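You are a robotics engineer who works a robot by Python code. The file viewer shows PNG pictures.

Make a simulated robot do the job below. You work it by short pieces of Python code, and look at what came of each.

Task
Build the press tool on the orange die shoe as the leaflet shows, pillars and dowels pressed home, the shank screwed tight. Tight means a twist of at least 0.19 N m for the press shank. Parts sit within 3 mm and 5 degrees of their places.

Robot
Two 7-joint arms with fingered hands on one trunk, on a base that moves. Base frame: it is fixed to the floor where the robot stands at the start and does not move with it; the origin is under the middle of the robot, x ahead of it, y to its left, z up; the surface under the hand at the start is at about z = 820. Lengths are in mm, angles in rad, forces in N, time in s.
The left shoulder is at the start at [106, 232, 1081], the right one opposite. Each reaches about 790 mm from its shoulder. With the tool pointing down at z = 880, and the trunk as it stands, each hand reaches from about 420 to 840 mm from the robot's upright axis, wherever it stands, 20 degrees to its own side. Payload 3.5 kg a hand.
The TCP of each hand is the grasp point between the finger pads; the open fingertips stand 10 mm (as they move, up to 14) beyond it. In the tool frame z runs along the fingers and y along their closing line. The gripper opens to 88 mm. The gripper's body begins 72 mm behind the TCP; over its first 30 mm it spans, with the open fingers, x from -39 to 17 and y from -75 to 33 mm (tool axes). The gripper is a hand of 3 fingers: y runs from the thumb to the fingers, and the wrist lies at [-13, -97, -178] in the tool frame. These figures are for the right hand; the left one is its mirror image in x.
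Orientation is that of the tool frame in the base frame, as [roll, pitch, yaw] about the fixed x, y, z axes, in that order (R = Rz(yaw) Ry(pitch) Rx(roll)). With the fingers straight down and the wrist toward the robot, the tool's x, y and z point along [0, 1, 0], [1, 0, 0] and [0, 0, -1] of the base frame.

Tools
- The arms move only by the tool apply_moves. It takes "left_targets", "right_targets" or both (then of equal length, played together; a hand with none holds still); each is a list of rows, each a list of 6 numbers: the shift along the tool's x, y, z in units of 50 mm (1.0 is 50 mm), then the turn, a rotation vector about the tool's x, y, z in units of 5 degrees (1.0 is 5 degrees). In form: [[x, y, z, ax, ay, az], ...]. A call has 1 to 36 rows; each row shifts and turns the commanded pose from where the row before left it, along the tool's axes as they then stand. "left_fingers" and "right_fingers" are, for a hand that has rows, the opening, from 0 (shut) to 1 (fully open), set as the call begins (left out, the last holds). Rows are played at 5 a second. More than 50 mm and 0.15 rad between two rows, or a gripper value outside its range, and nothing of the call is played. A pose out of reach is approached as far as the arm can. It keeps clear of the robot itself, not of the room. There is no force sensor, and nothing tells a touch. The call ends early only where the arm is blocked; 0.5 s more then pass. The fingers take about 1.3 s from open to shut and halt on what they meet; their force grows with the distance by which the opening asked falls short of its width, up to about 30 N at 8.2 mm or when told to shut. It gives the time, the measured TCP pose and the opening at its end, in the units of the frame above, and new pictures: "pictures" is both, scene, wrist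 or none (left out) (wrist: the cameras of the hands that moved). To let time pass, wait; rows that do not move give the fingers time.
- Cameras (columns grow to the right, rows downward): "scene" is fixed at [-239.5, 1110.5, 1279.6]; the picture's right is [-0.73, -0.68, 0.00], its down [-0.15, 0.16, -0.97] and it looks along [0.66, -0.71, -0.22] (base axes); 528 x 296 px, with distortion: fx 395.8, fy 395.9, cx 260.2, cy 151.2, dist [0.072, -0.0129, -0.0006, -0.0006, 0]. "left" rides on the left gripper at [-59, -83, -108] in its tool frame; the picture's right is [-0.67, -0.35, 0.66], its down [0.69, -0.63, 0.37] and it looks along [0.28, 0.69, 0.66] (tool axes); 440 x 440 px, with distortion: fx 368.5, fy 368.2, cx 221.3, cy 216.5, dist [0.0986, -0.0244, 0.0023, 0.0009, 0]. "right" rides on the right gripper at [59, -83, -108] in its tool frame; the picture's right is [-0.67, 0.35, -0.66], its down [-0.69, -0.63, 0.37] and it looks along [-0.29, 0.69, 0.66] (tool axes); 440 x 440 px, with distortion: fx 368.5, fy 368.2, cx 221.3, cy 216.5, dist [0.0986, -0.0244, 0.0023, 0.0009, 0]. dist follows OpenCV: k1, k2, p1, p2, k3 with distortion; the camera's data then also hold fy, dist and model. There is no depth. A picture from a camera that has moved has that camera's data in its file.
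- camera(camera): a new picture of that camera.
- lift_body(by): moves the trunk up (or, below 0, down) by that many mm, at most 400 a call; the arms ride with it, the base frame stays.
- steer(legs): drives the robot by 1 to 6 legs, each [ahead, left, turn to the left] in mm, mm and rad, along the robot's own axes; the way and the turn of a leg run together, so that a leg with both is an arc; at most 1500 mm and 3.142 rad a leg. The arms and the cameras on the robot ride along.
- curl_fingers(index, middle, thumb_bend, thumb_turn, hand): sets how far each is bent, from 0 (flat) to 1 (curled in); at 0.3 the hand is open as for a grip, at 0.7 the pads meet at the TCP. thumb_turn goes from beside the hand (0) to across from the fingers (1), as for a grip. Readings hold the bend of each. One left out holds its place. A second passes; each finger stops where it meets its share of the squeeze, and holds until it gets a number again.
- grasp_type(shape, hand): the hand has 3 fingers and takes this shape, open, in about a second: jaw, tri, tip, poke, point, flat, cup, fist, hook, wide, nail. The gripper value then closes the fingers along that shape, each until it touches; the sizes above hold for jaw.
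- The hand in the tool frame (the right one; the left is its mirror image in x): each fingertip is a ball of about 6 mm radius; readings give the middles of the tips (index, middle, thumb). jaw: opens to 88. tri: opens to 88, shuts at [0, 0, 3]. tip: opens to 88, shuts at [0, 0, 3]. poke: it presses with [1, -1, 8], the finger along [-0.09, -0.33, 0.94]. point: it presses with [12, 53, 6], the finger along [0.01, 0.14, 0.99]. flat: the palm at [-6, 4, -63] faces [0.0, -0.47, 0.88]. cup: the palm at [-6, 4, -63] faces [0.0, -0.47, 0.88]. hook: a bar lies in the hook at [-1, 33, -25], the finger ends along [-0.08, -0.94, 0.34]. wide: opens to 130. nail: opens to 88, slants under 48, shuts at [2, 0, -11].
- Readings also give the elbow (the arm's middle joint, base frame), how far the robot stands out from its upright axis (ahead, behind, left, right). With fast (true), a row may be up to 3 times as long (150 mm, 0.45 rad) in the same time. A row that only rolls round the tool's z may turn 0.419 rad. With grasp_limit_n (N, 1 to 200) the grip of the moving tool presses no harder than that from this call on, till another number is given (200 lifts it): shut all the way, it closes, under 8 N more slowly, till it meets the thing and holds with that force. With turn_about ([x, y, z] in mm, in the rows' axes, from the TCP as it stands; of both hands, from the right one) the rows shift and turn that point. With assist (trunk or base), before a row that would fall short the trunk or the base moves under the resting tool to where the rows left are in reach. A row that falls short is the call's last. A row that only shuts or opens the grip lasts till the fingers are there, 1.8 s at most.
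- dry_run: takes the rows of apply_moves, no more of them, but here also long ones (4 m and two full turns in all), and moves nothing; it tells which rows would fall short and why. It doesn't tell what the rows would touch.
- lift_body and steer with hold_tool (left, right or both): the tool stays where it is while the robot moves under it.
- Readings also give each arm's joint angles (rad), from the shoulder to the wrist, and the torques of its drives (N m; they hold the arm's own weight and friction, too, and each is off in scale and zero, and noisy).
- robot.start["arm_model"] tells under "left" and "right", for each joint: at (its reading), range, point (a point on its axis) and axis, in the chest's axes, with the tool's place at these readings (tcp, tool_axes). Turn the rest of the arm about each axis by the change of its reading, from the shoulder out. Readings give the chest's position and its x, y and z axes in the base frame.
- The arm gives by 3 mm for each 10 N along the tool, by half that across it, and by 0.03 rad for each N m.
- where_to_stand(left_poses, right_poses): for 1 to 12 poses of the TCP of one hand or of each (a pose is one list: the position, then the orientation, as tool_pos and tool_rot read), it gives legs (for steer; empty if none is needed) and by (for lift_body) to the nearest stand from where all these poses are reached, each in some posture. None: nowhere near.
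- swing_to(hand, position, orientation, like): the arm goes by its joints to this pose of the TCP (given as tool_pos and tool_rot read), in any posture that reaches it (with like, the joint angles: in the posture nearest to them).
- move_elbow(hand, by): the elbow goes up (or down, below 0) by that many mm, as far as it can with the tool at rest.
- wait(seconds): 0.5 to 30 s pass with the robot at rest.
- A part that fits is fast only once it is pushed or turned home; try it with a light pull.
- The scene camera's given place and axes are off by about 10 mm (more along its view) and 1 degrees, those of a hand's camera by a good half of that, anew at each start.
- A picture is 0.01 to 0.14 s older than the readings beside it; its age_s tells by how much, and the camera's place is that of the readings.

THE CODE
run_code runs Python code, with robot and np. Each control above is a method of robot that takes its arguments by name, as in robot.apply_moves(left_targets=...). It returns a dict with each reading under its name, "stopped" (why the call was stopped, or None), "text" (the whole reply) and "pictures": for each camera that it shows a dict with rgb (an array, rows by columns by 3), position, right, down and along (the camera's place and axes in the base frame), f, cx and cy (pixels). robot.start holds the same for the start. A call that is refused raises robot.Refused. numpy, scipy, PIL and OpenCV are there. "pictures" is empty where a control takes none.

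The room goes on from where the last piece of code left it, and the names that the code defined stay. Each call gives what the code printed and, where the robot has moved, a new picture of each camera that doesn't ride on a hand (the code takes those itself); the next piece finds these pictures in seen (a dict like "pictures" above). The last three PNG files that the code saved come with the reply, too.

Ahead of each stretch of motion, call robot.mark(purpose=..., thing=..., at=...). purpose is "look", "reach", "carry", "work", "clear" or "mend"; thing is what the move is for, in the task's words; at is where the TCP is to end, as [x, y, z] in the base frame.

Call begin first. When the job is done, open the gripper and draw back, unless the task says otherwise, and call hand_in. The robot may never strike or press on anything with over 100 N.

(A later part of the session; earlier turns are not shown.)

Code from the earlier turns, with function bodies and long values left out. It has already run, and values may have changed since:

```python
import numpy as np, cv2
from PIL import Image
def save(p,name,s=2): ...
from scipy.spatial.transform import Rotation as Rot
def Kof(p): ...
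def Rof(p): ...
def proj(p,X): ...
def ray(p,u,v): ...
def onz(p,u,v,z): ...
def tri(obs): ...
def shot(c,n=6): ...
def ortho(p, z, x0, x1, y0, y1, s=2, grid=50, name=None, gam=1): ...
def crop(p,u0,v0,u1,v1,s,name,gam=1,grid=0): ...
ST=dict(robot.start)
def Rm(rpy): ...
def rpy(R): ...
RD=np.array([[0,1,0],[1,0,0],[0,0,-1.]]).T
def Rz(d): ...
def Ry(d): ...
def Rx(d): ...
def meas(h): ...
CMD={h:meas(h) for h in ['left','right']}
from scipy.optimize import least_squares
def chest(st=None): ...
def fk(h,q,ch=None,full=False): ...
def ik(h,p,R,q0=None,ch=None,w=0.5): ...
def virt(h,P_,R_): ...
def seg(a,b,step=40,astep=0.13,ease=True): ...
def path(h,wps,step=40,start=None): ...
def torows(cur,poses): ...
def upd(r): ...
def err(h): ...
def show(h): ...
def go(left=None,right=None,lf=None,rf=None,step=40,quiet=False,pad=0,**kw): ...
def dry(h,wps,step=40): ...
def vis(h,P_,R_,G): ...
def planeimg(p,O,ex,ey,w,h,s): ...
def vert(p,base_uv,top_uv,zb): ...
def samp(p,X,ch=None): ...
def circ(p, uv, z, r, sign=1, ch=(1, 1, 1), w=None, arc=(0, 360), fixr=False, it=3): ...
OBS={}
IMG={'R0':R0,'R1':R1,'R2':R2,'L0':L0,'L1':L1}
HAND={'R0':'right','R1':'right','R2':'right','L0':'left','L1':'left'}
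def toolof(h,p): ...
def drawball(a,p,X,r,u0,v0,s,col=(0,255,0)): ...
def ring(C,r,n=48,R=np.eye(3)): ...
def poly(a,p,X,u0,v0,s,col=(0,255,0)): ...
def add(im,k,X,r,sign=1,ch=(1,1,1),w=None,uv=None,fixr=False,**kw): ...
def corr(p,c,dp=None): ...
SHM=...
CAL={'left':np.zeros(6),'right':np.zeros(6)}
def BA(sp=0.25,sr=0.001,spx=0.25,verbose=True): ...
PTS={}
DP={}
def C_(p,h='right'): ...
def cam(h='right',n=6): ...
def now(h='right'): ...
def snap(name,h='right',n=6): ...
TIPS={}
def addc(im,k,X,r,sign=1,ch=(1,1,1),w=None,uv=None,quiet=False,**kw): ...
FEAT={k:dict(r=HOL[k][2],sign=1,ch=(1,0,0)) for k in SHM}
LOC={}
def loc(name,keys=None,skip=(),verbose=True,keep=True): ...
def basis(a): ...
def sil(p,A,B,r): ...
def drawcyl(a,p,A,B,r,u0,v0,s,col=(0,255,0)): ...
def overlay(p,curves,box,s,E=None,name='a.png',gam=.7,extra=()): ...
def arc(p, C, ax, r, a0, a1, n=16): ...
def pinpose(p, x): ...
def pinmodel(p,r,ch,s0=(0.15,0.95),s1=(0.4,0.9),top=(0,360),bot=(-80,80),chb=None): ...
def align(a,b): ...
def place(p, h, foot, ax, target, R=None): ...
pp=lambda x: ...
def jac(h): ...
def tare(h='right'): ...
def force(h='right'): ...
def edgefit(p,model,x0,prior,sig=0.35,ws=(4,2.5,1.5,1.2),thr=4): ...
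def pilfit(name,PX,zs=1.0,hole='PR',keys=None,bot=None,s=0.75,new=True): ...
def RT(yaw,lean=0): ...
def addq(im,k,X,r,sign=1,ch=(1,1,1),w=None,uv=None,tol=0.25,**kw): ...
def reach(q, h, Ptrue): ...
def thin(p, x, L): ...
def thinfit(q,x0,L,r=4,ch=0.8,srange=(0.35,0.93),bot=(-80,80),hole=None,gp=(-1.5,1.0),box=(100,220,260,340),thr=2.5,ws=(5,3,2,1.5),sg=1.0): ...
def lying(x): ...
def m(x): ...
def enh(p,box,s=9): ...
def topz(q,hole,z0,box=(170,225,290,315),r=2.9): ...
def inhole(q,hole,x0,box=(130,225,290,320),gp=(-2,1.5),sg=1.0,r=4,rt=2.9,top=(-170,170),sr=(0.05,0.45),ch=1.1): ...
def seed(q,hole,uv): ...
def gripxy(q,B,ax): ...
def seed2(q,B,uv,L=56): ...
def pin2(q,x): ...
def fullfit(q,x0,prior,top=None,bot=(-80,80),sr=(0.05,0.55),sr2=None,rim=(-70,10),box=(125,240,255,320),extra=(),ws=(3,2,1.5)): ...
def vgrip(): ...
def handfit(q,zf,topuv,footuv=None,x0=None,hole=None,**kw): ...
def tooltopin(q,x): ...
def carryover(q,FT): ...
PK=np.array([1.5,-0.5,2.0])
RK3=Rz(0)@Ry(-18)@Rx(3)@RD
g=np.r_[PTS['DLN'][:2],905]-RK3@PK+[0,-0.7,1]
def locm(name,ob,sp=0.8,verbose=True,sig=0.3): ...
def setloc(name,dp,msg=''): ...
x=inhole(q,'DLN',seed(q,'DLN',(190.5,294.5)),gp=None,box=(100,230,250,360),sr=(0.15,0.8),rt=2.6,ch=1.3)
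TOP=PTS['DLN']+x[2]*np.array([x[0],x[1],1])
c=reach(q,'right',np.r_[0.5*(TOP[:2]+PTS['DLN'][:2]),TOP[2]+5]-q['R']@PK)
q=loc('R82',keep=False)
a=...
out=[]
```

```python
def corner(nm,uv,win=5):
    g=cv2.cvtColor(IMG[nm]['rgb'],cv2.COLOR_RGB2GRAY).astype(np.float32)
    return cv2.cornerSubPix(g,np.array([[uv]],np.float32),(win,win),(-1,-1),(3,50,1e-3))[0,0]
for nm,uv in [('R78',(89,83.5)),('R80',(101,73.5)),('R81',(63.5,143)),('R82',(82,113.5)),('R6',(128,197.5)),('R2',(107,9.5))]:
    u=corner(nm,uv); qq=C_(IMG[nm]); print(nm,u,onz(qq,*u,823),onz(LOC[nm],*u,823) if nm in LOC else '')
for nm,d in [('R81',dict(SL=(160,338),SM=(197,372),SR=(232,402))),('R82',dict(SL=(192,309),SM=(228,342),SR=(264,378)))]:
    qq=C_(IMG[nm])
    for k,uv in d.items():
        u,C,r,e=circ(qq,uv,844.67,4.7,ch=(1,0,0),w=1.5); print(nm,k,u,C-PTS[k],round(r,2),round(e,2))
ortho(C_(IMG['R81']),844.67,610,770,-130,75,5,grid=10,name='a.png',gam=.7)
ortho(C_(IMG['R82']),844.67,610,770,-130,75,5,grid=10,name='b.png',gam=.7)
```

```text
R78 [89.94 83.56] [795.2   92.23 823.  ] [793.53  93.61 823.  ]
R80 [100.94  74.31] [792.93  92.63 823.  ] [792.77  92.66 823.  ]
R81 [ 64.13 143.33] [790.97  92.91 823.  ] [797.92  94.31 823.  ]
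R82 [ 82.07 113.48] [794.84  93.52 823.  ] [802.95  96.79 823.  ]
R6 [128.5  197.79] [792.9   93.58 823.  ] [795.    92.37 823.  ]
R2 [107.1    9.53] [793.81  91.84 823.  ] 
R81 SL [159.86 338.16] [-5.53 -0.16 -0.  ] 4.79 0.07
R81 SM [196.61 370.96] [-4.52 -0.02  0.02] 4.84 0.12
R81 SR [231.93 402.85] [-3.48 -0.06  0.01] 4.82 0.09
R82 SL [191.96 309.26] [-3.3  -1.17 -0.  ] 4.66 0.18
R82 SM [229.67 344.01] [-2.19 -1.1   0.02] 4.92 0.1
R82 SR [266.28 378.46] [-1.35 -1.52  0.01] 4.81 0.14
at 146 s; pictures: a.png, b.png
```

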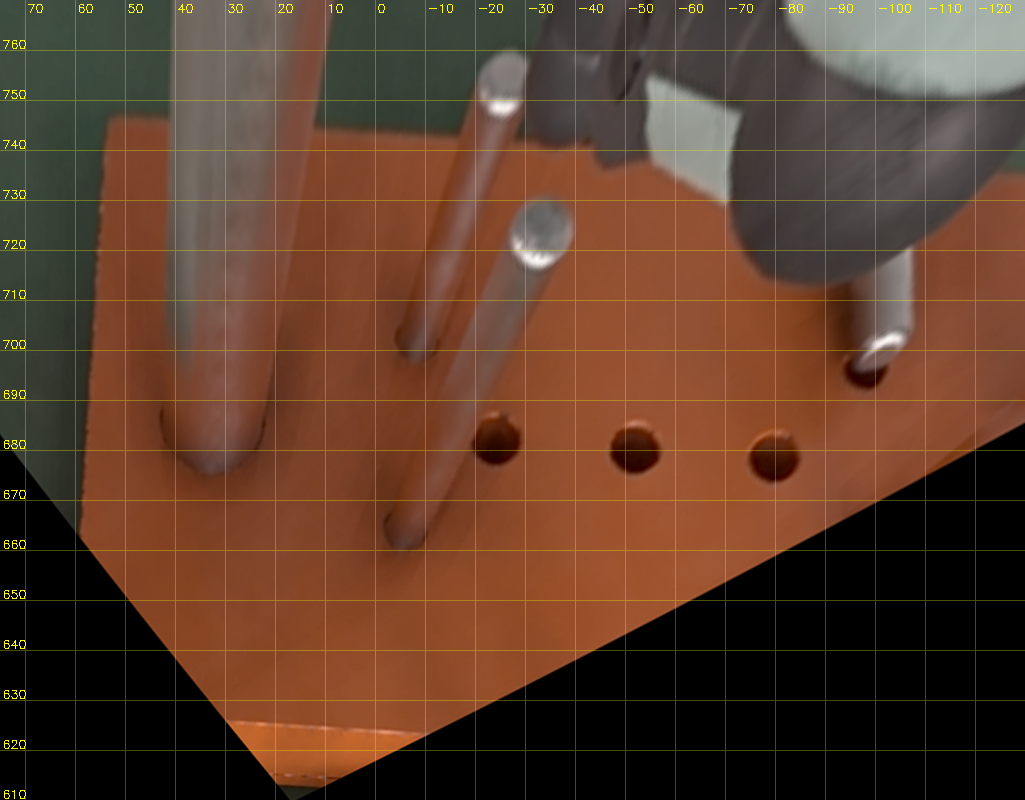

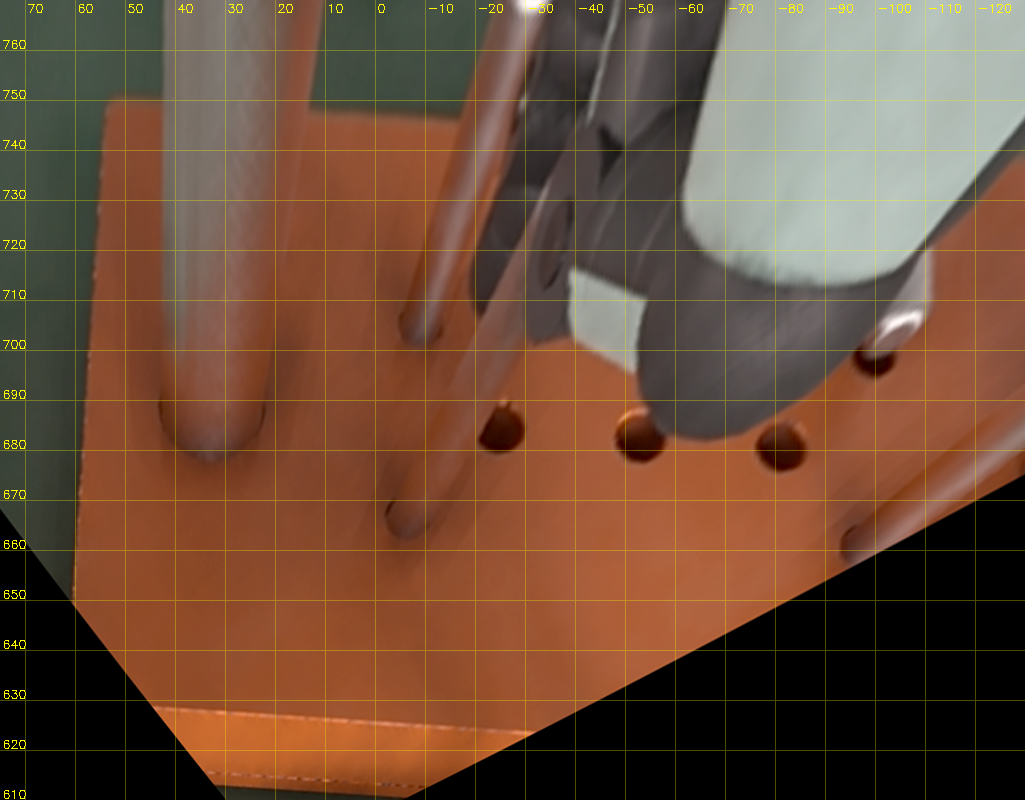

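```python
import inspect
import time
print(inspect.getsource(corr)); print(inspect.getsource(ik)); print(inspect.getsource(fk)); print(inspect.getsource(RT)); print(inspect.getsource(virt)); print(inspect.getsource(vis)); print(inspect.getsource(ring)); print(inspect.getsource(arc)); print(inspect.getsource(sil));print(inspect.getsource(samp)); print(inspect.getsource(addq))
save(IMG['R82'],'a.png',2)
s=shot('scene',3); save(s,'b.png',2)
print({k:v for k,v in ST.items()})
```

```text
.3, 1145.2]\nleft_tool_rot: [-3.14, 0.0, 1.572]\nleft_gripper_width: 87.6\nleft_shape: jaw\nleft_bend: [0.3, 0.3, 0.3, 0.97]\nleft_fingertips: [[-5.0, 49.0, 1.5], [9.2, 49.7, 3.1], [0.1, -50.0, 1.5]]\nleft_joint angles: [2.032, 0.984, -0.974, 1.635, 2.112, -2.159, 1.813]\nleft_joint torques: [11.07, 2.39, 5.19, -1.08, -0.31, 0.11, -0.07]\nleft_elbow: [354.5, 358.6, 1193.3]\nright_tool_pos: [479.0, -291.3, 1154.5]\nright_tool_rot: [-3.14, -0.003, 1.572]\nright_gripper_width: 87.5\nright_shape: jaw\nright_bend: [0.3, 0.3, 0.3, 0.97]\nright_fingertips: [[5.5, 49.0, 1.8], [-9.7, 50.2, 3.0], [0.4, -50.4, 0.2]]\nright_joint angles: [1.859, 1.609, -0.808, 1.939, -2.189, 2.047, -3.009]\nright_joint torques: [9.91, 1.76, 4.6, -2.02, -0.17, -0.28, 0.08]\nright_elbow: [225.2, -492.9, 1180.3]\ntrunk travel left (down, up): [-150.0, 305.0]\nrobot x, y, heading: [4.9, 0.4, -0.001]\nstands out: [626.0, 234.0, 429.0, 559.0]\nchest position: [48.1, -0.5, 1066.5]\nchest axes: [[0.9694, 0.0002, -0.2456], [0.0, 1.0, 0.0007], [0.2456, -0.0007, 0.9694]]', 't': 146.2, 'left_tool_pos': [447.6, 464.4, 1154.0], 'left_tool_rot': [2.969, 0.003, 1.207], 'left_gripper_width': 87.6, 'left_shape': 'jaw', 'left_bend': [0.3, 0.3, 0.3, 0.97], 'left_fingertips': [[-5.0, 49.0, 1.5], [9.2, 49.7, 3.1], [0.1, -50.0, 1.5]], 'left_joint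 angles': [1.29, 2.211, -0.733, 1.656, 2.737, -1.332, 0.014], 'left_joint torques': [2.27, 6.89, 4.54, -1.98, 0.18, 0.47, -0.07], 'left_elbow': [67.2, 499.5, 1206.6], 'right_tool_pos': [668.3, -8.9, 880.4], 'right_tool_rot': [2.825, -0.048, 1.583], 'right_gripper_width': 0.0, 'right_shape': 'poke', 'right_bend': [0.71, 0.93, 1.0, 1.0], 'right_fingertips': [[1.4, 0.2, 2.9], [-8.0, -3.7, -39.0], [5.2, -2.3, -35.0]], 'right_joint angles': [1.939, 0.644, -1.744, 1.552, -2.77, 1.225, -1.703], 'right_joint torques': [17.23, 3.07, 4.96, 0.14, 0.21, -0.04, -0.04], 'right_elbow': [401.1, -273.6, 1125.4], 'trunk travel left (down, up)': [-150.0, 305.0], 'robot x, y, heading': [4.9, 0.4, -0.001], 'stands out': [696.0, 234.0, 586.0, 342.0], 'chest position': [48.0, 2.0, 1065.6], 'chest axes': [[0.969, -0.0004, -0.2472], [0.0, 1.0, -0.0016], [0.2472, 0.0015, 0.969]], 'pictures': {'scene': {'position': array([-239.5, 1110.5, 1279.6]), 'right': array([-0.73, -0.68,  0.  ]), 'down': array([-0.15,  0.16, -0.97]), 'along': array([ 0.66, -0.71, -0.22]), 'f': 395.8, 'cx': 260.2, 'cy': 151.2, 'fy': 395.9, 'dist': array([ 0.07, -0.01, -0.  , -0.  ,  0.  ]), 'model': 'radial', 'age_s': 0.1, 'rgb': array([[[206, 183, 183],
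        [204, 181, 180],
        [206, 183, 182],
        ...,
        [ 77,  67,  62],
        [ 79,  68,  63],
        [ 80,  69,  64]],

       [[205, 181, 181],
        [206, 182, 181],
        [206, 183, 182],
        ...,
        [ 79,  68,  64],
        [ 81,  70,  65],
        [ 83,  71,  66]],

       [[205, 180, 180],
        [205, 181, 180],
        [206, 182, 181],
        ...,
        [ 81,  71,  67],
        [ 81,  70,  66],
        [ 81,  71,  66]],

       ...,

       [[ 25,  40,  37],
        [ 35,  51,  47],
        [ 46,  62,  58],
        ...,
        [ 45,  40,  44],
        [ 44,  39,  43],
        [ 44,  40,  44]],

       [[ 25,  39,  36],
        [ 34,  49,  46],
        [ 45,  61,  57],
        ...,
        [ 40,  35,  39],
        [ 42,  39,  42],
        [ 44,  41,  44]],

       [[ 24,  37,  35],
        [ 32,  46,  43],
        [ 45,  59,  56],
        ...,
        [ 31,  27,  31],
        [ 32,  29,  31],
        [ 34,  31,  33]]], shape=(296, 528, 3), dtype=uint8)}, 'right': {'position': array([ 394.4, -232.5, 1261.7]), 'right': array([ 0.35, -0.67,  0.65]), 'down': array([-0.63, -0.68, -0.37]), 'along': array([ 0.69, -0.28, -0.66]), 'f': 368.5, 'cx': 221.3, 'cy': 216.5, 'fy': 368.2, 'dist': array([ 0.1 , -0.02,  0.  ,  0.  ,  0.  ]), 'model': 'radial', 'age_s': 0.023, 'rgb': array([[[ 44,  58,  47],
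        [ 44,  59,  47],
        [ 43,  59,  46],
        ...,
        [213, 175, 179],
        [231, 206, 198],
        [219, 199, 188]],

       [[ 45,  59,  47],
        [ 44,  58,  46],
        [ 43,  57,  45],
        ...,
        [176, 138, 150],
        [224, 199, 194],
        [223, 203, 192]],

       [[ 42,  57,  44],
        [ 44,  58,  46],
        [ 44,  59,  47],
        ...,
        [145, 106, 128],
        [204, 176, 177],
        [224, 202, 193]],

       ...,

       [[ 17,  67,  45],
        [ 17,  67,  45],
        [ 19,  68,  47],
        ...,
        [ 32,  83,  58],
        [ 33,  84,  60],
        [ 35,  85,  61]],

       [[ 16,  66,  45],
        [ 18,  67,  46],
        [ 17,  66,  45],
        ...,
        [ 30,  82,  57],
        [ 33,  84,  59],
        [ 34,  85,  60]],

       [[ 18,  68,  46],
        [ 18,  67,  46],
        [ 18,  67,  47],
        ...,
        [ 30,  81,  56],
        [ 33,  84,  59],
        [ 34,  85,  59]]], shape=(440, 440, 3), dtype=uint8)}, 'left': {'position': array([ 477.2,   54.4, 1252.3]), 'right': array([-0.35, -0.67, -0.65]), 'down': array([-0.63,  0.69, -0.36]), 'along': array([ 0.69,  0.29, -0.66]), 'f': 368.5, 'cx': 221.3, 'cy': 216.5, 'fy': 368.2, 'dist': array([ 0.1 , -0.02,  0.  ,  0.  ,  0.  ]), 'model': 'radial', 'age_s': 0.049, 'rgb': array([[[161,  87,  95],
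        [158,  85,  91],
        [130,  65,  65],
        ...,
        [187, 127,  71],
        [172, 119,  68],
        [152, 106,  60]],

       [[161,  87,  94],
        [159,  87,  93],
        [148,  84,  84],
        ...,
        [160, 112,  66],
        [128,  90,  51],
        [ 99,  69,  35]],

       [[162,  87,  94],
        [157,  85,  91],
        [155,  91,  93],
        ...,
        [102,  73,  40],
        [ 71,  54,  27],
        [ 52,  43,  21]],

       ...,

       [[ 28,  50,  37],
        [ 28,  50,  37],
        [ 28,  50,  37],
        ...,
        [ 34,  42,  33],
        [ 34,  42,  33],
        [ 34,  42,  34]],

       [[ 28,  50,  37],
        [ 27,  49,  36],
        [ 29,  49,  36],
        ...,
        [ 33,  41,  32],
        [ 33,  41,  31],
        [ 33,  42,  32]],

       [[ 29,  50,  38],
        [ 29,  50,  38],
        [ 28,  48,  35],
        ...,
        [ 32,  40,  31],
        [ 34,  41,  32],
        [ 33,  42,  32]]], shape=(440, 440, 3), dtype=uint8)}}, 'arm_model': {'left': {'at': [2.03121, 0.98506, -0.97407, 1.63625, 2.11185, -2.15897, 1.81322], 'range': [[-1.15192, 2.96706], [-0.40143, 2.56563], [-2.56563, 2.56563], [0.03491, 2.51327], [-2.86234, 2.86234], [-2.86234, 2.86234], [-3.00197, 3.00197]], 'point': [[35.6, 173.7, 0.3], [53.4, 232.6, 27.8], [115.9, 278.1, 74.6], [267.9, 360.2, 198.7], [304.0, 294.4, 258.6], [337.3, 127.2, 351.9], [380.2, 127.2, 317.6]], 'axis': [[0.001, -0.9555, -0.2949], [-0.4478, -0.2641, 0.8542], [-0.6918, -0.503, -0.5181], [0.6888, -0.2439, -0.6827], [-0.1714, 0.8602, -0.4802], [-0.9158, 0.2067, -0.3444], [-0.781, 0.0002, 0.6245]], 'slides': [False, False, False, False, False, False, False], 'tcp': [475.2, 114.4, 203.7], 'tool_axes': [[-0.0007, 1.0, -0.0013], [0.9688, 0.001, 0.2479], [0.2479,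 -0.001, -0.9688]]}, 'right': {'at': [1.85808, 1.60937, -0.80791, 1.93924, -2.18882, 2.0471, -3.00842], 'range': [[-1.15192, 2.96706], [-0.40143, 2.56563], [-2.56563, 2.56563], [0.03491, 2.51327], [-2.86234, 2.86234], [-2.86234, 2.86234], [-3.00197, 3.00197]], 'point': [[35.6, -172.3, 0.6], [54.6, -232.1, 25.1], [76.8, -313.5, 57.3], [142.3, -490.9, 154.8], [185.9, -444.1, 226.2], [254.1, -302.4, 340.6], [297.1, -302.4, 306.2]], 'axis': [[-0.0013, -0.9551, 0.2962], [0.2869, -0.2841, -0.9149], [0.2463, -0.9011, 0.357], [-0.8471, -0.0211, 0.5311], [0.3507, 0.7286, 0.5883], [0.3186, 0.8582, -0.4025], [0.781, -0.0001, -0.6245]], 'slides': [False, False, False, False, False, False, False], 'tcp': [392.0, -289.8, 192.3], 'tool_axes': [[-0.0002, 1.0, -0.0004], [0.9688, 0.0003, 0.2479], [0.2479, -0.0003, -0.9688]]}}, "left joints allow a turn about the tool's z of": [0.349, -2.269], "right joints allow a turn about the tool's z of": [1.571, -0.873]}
at 146 s; pictures: a.png, b.png
```

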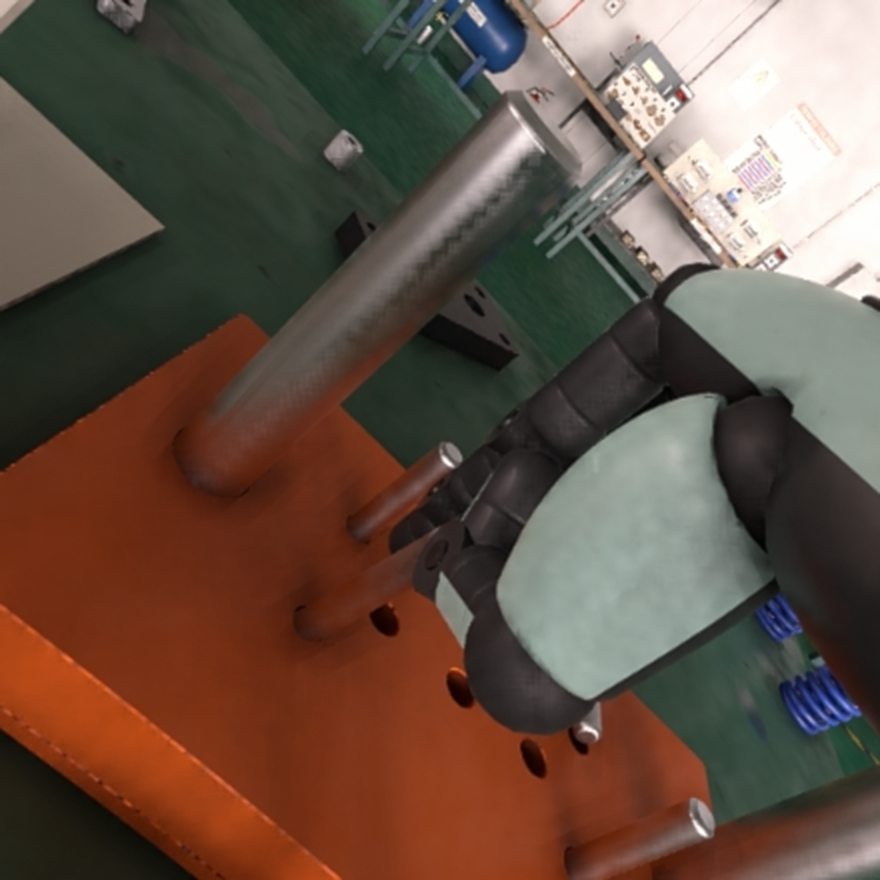

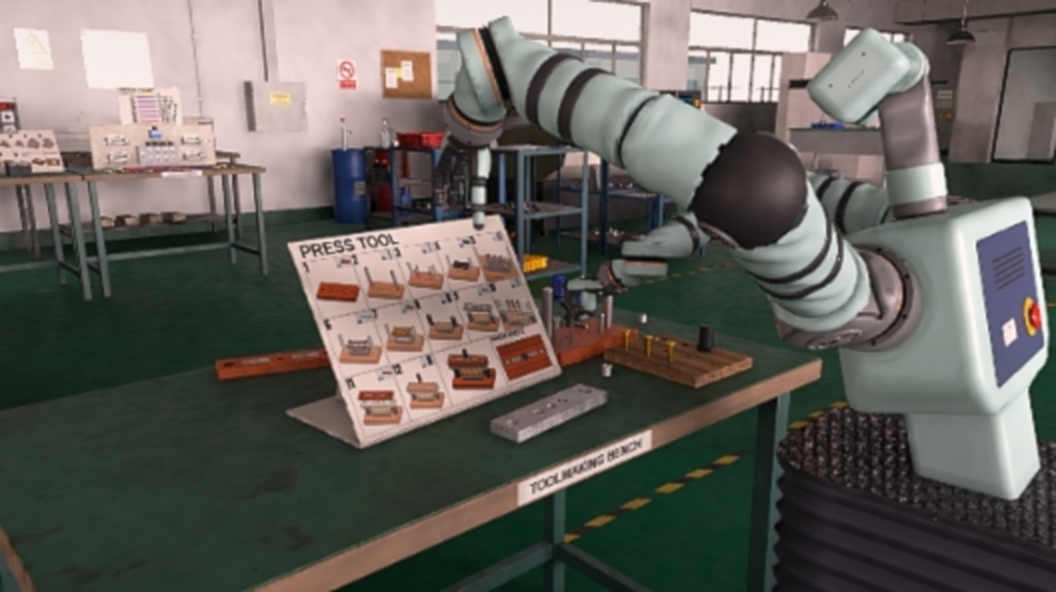

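```python
robot.mark(purpose='mend',thing='dowel (near left)',at=[668,-9,908])
p0=CMD['right'][0].copy()
go(right=[(p0+[3,0,3],None,5),(p0+[3,0,28],None,12)],pad=1)
q=snap('R83'); save(q,'a.png',2)
```

```text
right t 147.7 pos [670.6 -10.5 907.3] err [ 0.81 -1.09 -0.54] deg [-0.1  -0.06 -0.17] w 0.0 q [ 1.99  0.67 -1.73  1.56 -2.71  1.23 -1.75]
["right joints allow a turn about the tool's z of: [1.571, -0.873]"]
R83 tool [669.24  -8.79 907.99] err [-0.55  0.62  0.15] [-0.23 -0.04 -0.21] tips [[1.7, -3.3, 2.0], [-8.0, -3.7, -39.0], [5.6, -3.2, -33.7]]
at 148 s; pictures: scene, a.png
```

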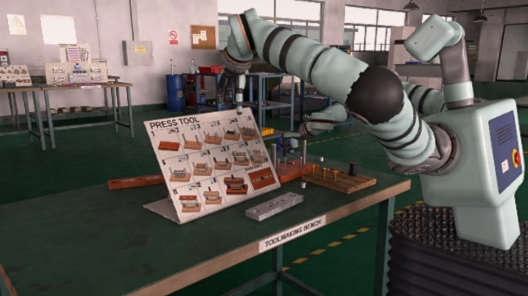

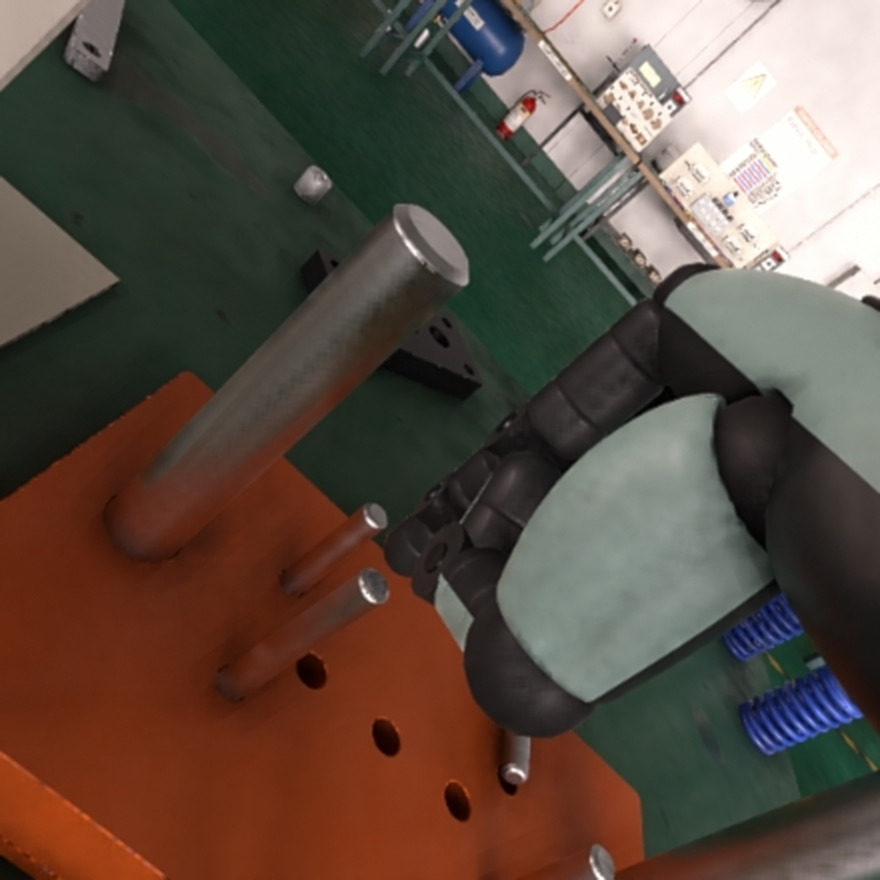

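```python
print(SHM)
res={}
for nm in ['R81','R82','R83']:
    p=C_(IMG[nm]); res[nm]={}
    for k,g in [('SL',(683,-24.5)),('SM',(681.3,-52.4)),('SR',(679.5,-80.3))]:
        uv=proj(p,[g[0],g[1],844.67])[0]
        u,C,r,e=circ(p,uv,844.67,4.7,sign=1,ch=(1,0,0),w=2.5)
        print(nm,k,u.round(1),C.round(2),round(r,2),round(e,2)); res[nm][k]=(u,C,r,e)
crop(q,40,220,340,440,4,'a.png',gam=.7,grid=20)
```

```text
{'PL': (0, 85), 'PR': (0, -85), 'DLF': (19, 45), 'DLN': (-19, 45), 'DRF': (19, -45), 'DRN': (-19, -45), 'SL': (0, 28), 'SM': (0, 0), 'SR': (0, -28)}
R81 SL [159.9 338.2] [681.8  -24.15 844.67] 4.79 0.07
R81 SM [196.6 371. ] [680.03 -51.87 844.67] 4.84 0.12
R81 SR [231.9 402.8] [678.31 -79.7  844.67] 4.82 0.09
R82 SL [191.9 309.3] [684.02 -25.15 844.67] 4.66 0.18
R82 SM [229.7 344. ] [682.36 -52.95 844.67] 4.92 0.1
R82 SR [266.3 378.5] [680.45 -81.16 844.67] 4.81 0.14
R83 SL [155.4 335.1] [683.82 -24.32 844.67] 4.88 0.09
R83 SM [192.6 368.2] [682.04 -52.46 844.67] 4.95 0.11
R83 SR [228.3 400.3] [680.23 -80.65 844.67] 4.9 0.12
at 148 s; pictures: a.png
```

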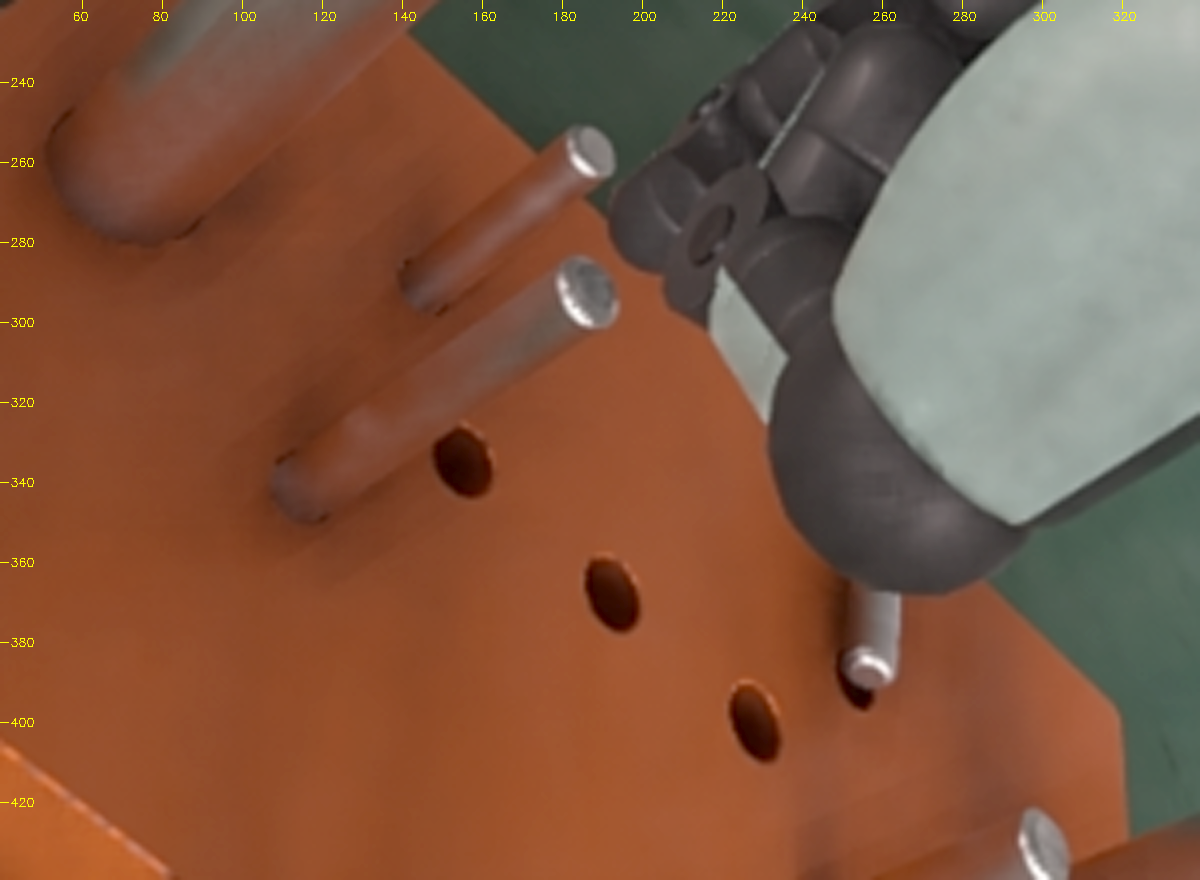

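```python
def setshoe(cx,cy,hd,z=844.67):
    global SHOE
    SHOE=(cx,cy,hd)
    for k,(a,b) in SHM.items(): PTS[k]=np.array([cx,cy,z])+Rz(hd)@np.array([a,b,0.])
setshoe(681.5,-52.4,-3.65)
print({k:PTS[k].round(1) for k in SHM})
q=loc('R83',keys=['SL','SM','SR'])
for k in ['DLN','DLF','PL','DRF']: print(k,proj(q,PTS[k]))
print('DLF top',proj(q,PTS['DLF']+[0,0,37.8]),'DRN top',proj(q,PTS['DRN']+[0,0,37.8]),'PL top',proj(q,PTS['PL']+[0,0,104.5]))
d=ray(q,186,292.5)
for out in [48,50,51,52,53,54]:
    c=q['position']-PTS['DLN']; b=c@d; t=-b-np.sqrt(b*b-c@c+out*out); T=q['position']+t*d; v=T-PTS['DLN']; print(out,T,np.degrees(v[:2]/v[2]))
x=inhole(q,'DLN',[-0.12,0,51.5],box=(90,230,220,360),gp=(0,0),sg=1e3)
```

```text
{'PL': array([686.9,  32.4, 844.7]), 'PR': array([ 676.1, -137.2,  844.7]), 'DLF': array([703.3,  -8.7, 844.7]), 'DLN': array([665.4,  -6.3, 844.7]), 'DRF': array([697.6, -98.5, 844.7]), 'DRN': array([659.7, -96.1, 844.7]), 'SL': array([683.3, -24.5, 844.7]), 'SM': array([681.5, -52.4, 844.7]), 'SR': array([679.7, -80.3, 844.7])}
R83 loc ['SL', 'SM', 'SR'] rms 0.06 dp [ 0.3  -0.57 -0.78] [0.02 0.02 0.01] P [669.53  -9.31 907.14] P-cmd [-0.26  0.11 -0.7 ] [-0.22 -0.01 -0.2 ]
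DLN [[115.39 341.88]]
DLF [[145.41 291.75]]
PL [[ 72.21 263.36]]
DRF [[252.68 389.62]]
DLF top [[189.54 256.57]] DRN top [[303.01 429.64]] PL top [[217.72 121.33]]
48 [666.8   -8.26 892.61] [ 1.66 -2.37]
50 [664.29  -7.19 894.65] [-1.28 -1.04]
51 [663.1   -6.68 895.62] [-2.59 -0.44]
52 [661.95  -6.18 896.56] [-3.81  0.11]
53 [660.83  -5.7  897.47] [-4.96  0.63]
54 [659.73  -5.23 898.36] [-6.05  1.12]
tilt [ 7.34 -6.7 ] top [670.63 -11.05 885.42] out 41.4 depth 14.6 e 0.44
at 148 s; pictures: a.png
```

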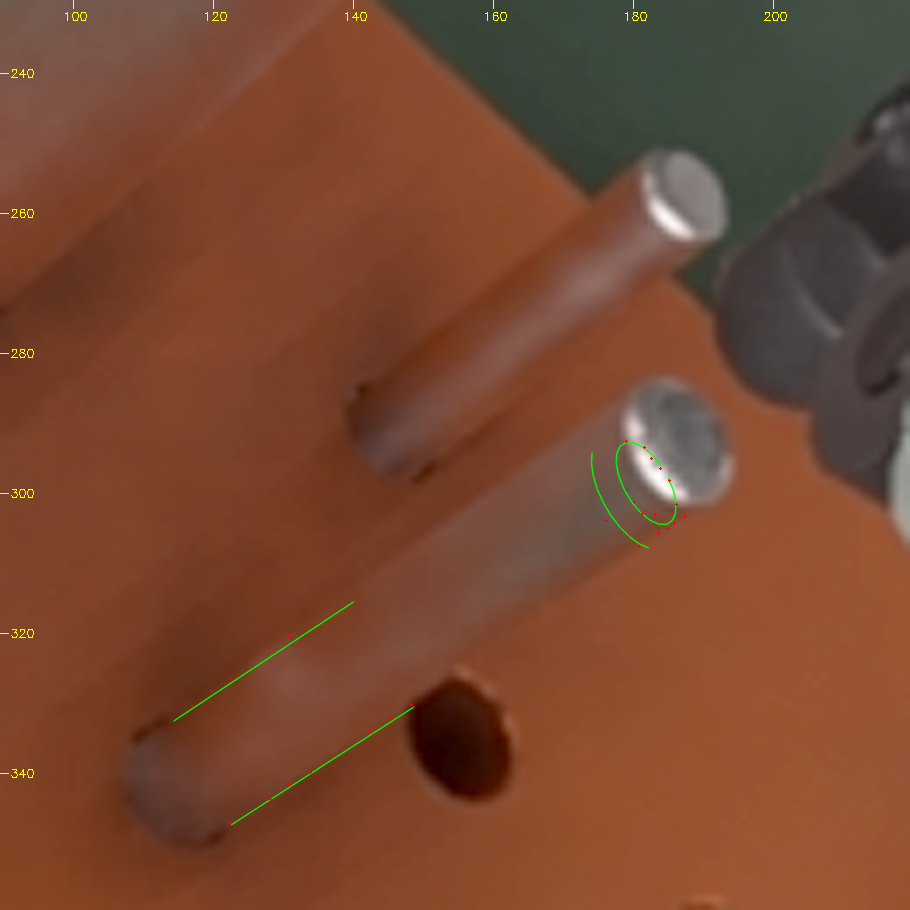

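```python
for nm in ['R78','R79','R80','R81','R82','R83']:
    if nm in TIPS: print(nm,TIPS[nm].tolist())
ims=[]
for nm in ['R81','R82','R83']:
    p=C_(IMG[nm]); P_,R_=toolof('right',IMG[nm])
    a=crop(p,170,230,260,320,5,None,gam=.6,grid=20)
    drawball(a,p,P_+R_@TIPS[nm][0],6,170,230,5)
    ims.append(a)
Image.fromarray(np.hstack(ims)).save('a.png')
r=robot.camera(camera='right'); print([k for k in r.keys()][:40]); print(r.get('right_fingertips'))
```

```text
R78 [[5.5, 4.4, 3.7], [-9.3, 6.6, 4.9], [1.2, -5.8, 3.3]]
R79 [[5.5, 4.4, 3.7], [-9.3, 6.6, 4.9], [1.2, -5.8, 3.3]]
R80 [[5.1, 6.2, 3.3], [-9.8, 6.9, 2.8], [-0.9, -8.1, 2.9]]
R81 [[1.7, 0.7, 1.2], [-8.0, -3.7, -39.0], [5.2, -2.3, -35.0]]
R82 [[1.4, 0.2, 2.9], [-8.0, -3.7, -39.0], [5.2, -2.3, -35.0]]
R83 [[1.7, -3.3, 2.0], [-8.0, -3.7, -39.0], [5.6, -3.2, -33.7]]
['stopped', 'text', 'taken', 'pictures']
None
at 148 s; pictures: a.png
```

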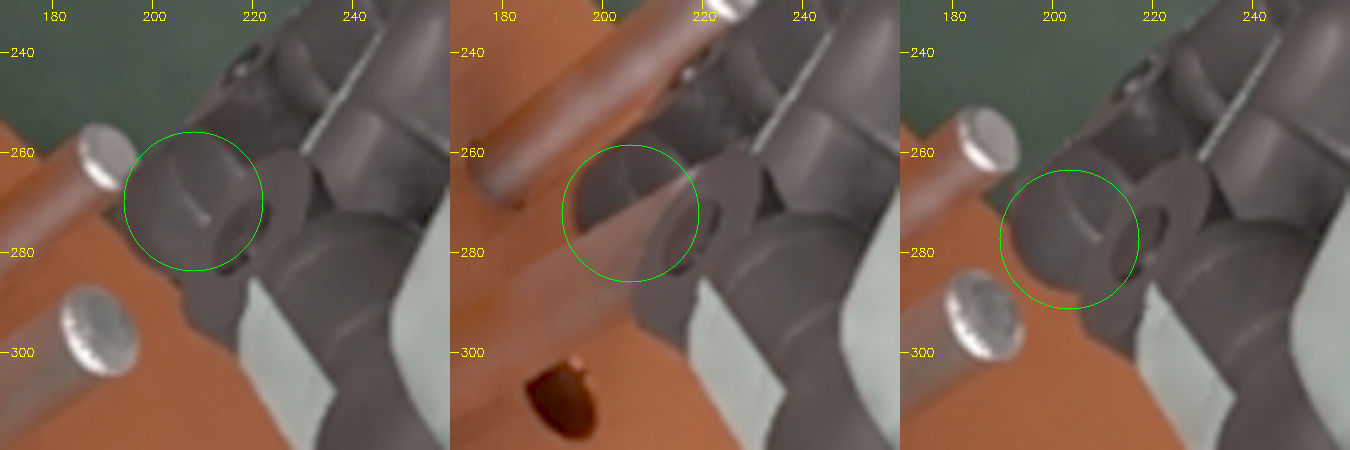

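```python
o=q['R'].T@(q['position']-q['P']); d=q['R'].T@ray(q,204.6,274.6); PKn=o+d*(1.9-o[2])/d[2]; print('ball in tool',PKn)
PKn=np.array([1.6,-1.9,1.9])
R_=CMD['right'][1]; off=CMD['right'][0]-q['P']
def ballcmd(B): return np.array(B)-R_@PKn+off
robot.mark(purpose='work',thing='dowel (near left)',at=ballcmd([664,-6.6,897]).tolist())
tare()
go(right=[(ballcmd([663.4,-6.6,905.5]),None,10),(ballcmd([663.5,-6.6,901]),None,5),(ballcmd([664,-6.5,897.5]),None,4)],pad=1)
force()
snap('R84'); q=loc('R84',keys=['SL','SM','SR'])
a=crop(q,100,220,260,370,6,None,gam=.6,grid=20); drawball(a,q,q['P']+q['R']@PKn,6,100,220,6); Image.fromarray(a).save('a.png'); print(q['P']+q['R']@PKn)
```

```text
ball in tool [ 1.79 -1.89  1.9 ]
right t 149.0 pos [664.3  -8.  899.3] err [-1.21  0.3  -1.21] deg [-0.1  -0.17 -0.18] w 0.0 q [ 1.98  0.66 -1.74  1.57 -2.73  1.24 -1.73]
["right joints allow a turn about the tool's z of: [1.571, -0.873]"]
force on thing ~ [ 0.3  0.3 -4. ] dtau [-2.92 -0.6  -0.9   0.66  0.41  0.05 -0.06]
R84 tool [664.86  -7.94 900.12] err [-0.65  0.36 -0.39] [-0.24 -0.1  -0.18] tips [[2.2, -1.1, 1.8], [-8.0, -3.7, -39.0], [5.6, -3.2, -33.7]]
R84 loc ['SL', 'SM', 'SR'] rms 0.03 dp [0.16 0.2  0.05] [ 0.04 -0.02 -0.  ] P [665.04  -7.69 900.17] P-cmd [-0.47  0.61 -0.34] [-0.21 -0.11 -0.18]
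[663.8   -6.   897.85]
at 149 s; pictures: scene, a.png
```

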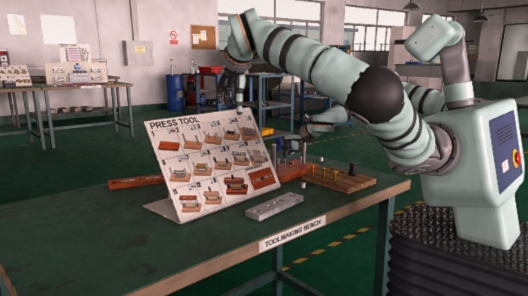

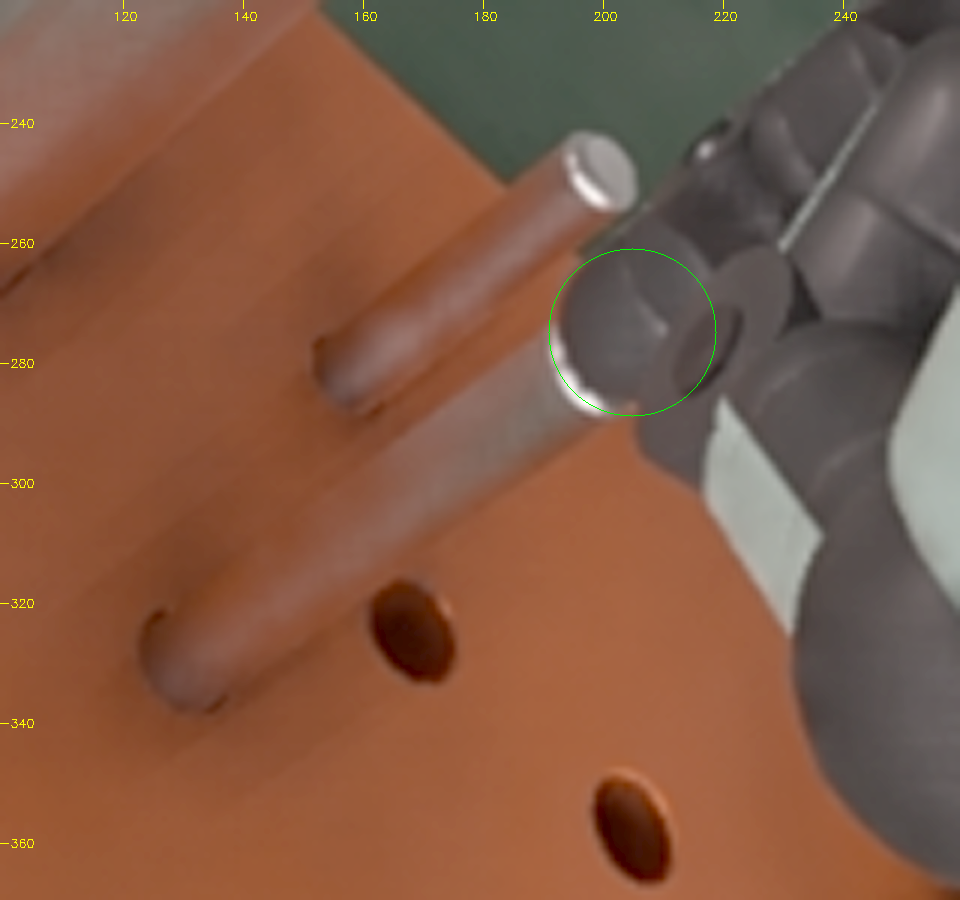

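```python
off=CMD['right'][0]-q['P']
go(right=[(ballcmd([664.4,-6.3,889]),None,4)],pad=1)
force()
snap('R85'); q=loc('R85',keys=['SL','SM','SR'])
a=crop(q,100,200,260,350,6,None,gam=.6,grid=20); drawball(a,q,q['P']+q['R']@PKn,6,100,200,6); Image.fromarray(a).save('a.png'); print(q['P']+q['R']@PKn)
```

```text
right t 150.3 pos [665.5  -8.8 894.8] err [-0.61 -0.19  3.15] deg [ 0.07 -0.34 -0.19] w 0.0 q [ 1.97  0.65 -1.74  1.56 -2.74  1.23 -1.72]
["right joints allow a turn about the tool's z of: [1.571, -0.873]"]
force on thing ~ [ 1.5  0.6 -7.8] dtau [-5.21 -1.2  -1.97  0.85  0.72  0.13 -0.11]
R85 tool [666.01  -7.06 894.07] err [-0.1   1.55  2.42] [-0.19 -0.2  -0.28] tips [[1.7, 1.3, 3.0], [-8.0, -3.7, -39.0], [5.6, -3.2, -33.7]]
R85 loc ['SL', 'SM', 'SR'] rms 0.04 dp [-0.22  0.04 -0.39] [-0.01  0.04  0.02] P [665.75  -6.99 893.6 ] P-cmd [-0.36  1.62  1.95] [-0.2  -0.16 -0.25]
[664.52  -5.3  891.28]
at 150 s; pictures: scene, a.png
```

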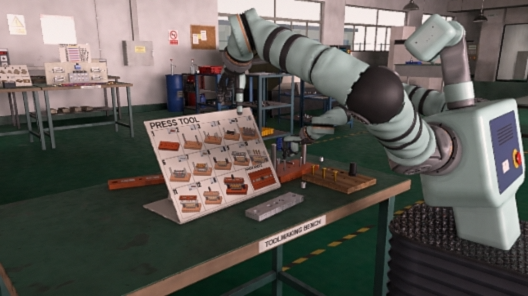

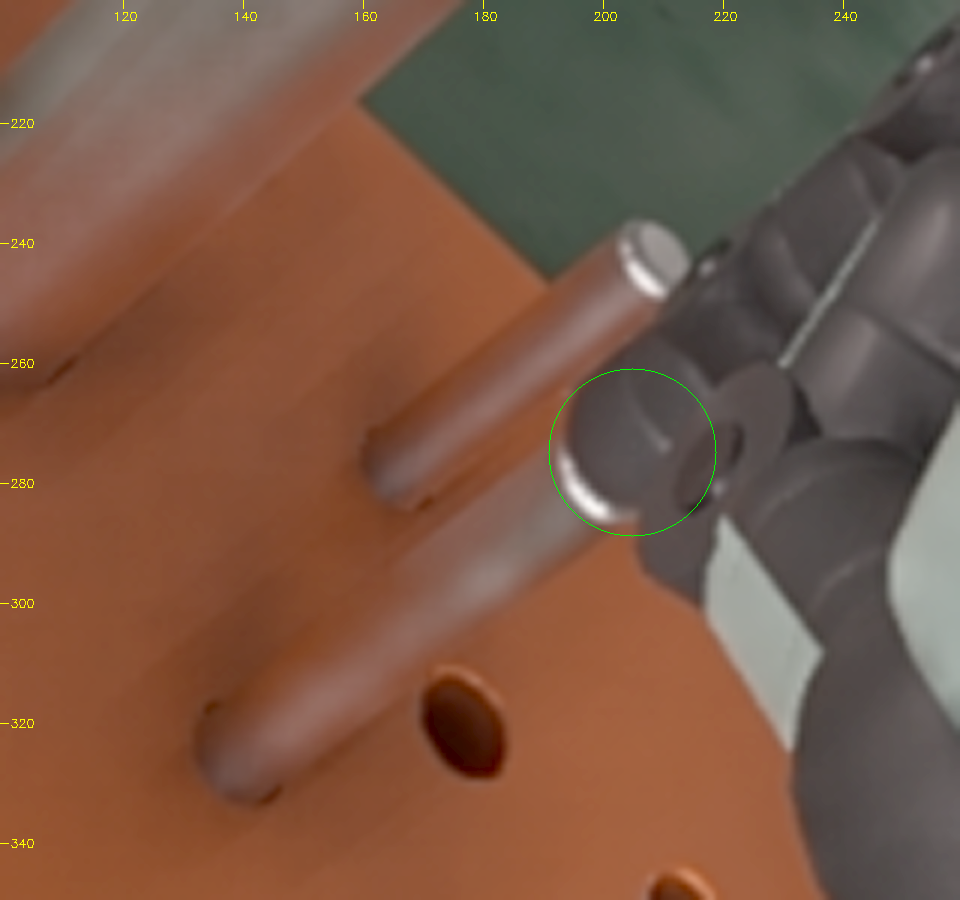

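```python
def topz(q,hole,uv):
    H=PTS[hole] if isinstance(hole,str) else hole
    zs=np.linspace(20,130,1101); U=proj(q,H+zs[:,None]*[0,0,1.]); e=np.linalg.norm(U-uv,axis=1); return zs[e.argmin()],e.min().round(1)
print(topz(q,'DLN',(200.3,278.3)),topz(q,'DLF',(208.5,242.5)))
go(right=[(ballcmd([664.3,-6.9,877]),None,4)],pad=1)
force()
snap('R86'); q=loc('R86',keys=['SL','SM','SR'])
a=crop(q,100,200,260,350,6,None,gam=.6,grid=20); drawball(a,q,q['P']+q['R']@PKn,6,100,200,6); Image.fromarray(a).save('a.png'); print(q['P']+q['R']@PKn)
```

```text
(np.float64(43.0), np.float64(1.4)) (np.float64(36.2), np.float64(1.1))
right t 152.2 pos [664.5  -7.9 886.3] err [-1.51  1.31  6.65] deg [ 0.02 -0.63 -0.09] w 0.0 q [ 1.95  0.65 -1.75  1.56 -2.77  1.23 -1.7 ]
["right joints allow a turn about the tool's z of: [1.571, -0.873]"]
force on thing ~ [  1.3   0.6 -19. ] dtau [-12.42  -3.12  -5.53   2.84   1.88   0.41  -0.38]
R86 tool [663.7   -8.36 886.68] err [-2.32  0.86  7.02] [ 0.   -0.54 -0.15] tips [[1.7, 1.3, 3.0], [-8.0, -3.7, -39.0], [5.6, -3.2, -33.7]]
R86 loc ['SL', 'SM', 'SR'] rms 0.05 dp [ 1.07  0.26 -0.24] [ 0.02 -0.03  0.11] P [664.92  -7.83 886.49] P-cmd [-1.09  1.38  6.84] [ 0.02 -0.58 -0.04]
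[663.7   -6.13 884.16]
at 152 s; pictures: scene, a.png
```

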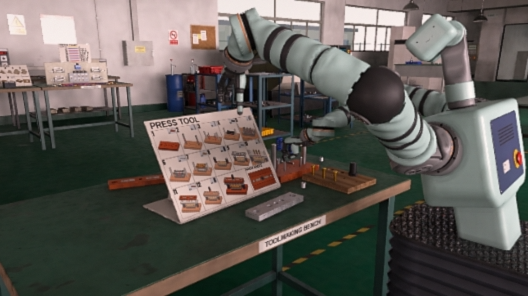

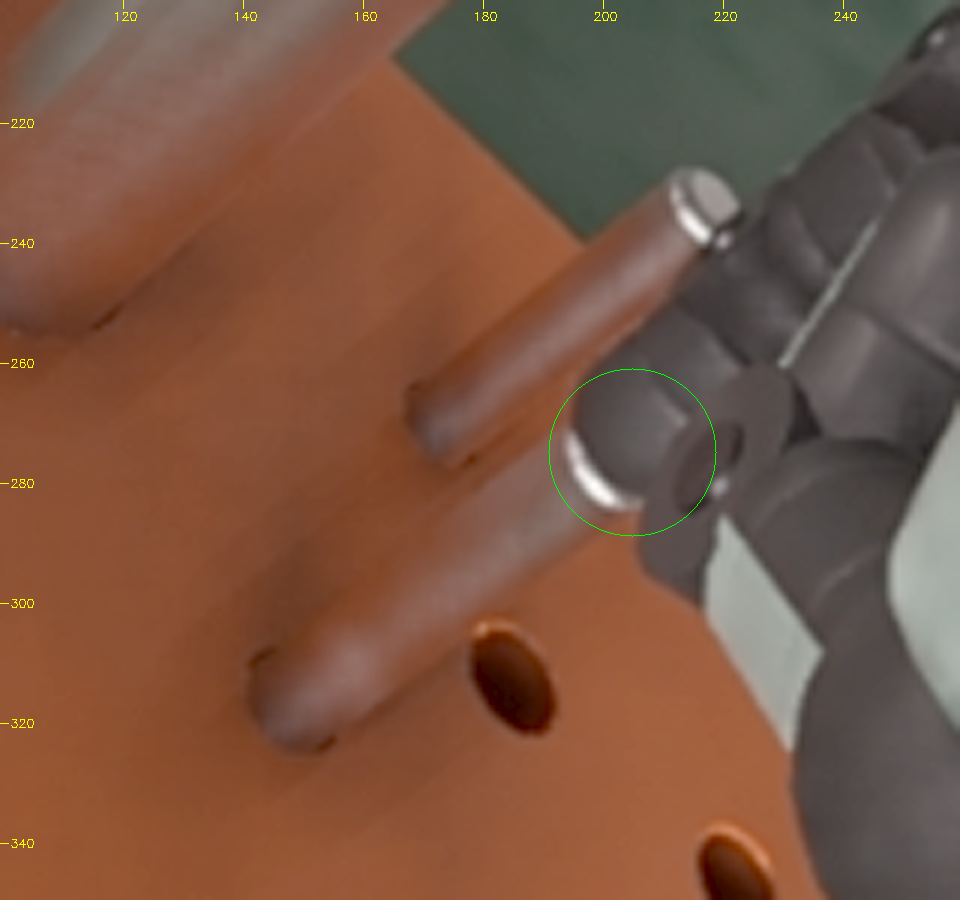

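```python
print(topz(q,'DLN',(201.6,276.4)),topz(q,'DLF',(217.3,233.6)))
cs=[]
for k in ['DLN','DLF','DRN']:
    cs+= [ring(PTS[k]+[0,0,36.2],2.9),ring(PTS[k]+[0,0,35.1],4),ring(PTS[k],4)]
overlay(q,cs,(120,200,260,340),7); save(q,'b.png',2)
```

```text
(np.float64(36.7), np.float64(0.4)) (np.float64(36.5), np.float64(0.9))
at 152 s; pictures: a.png, b.png
```

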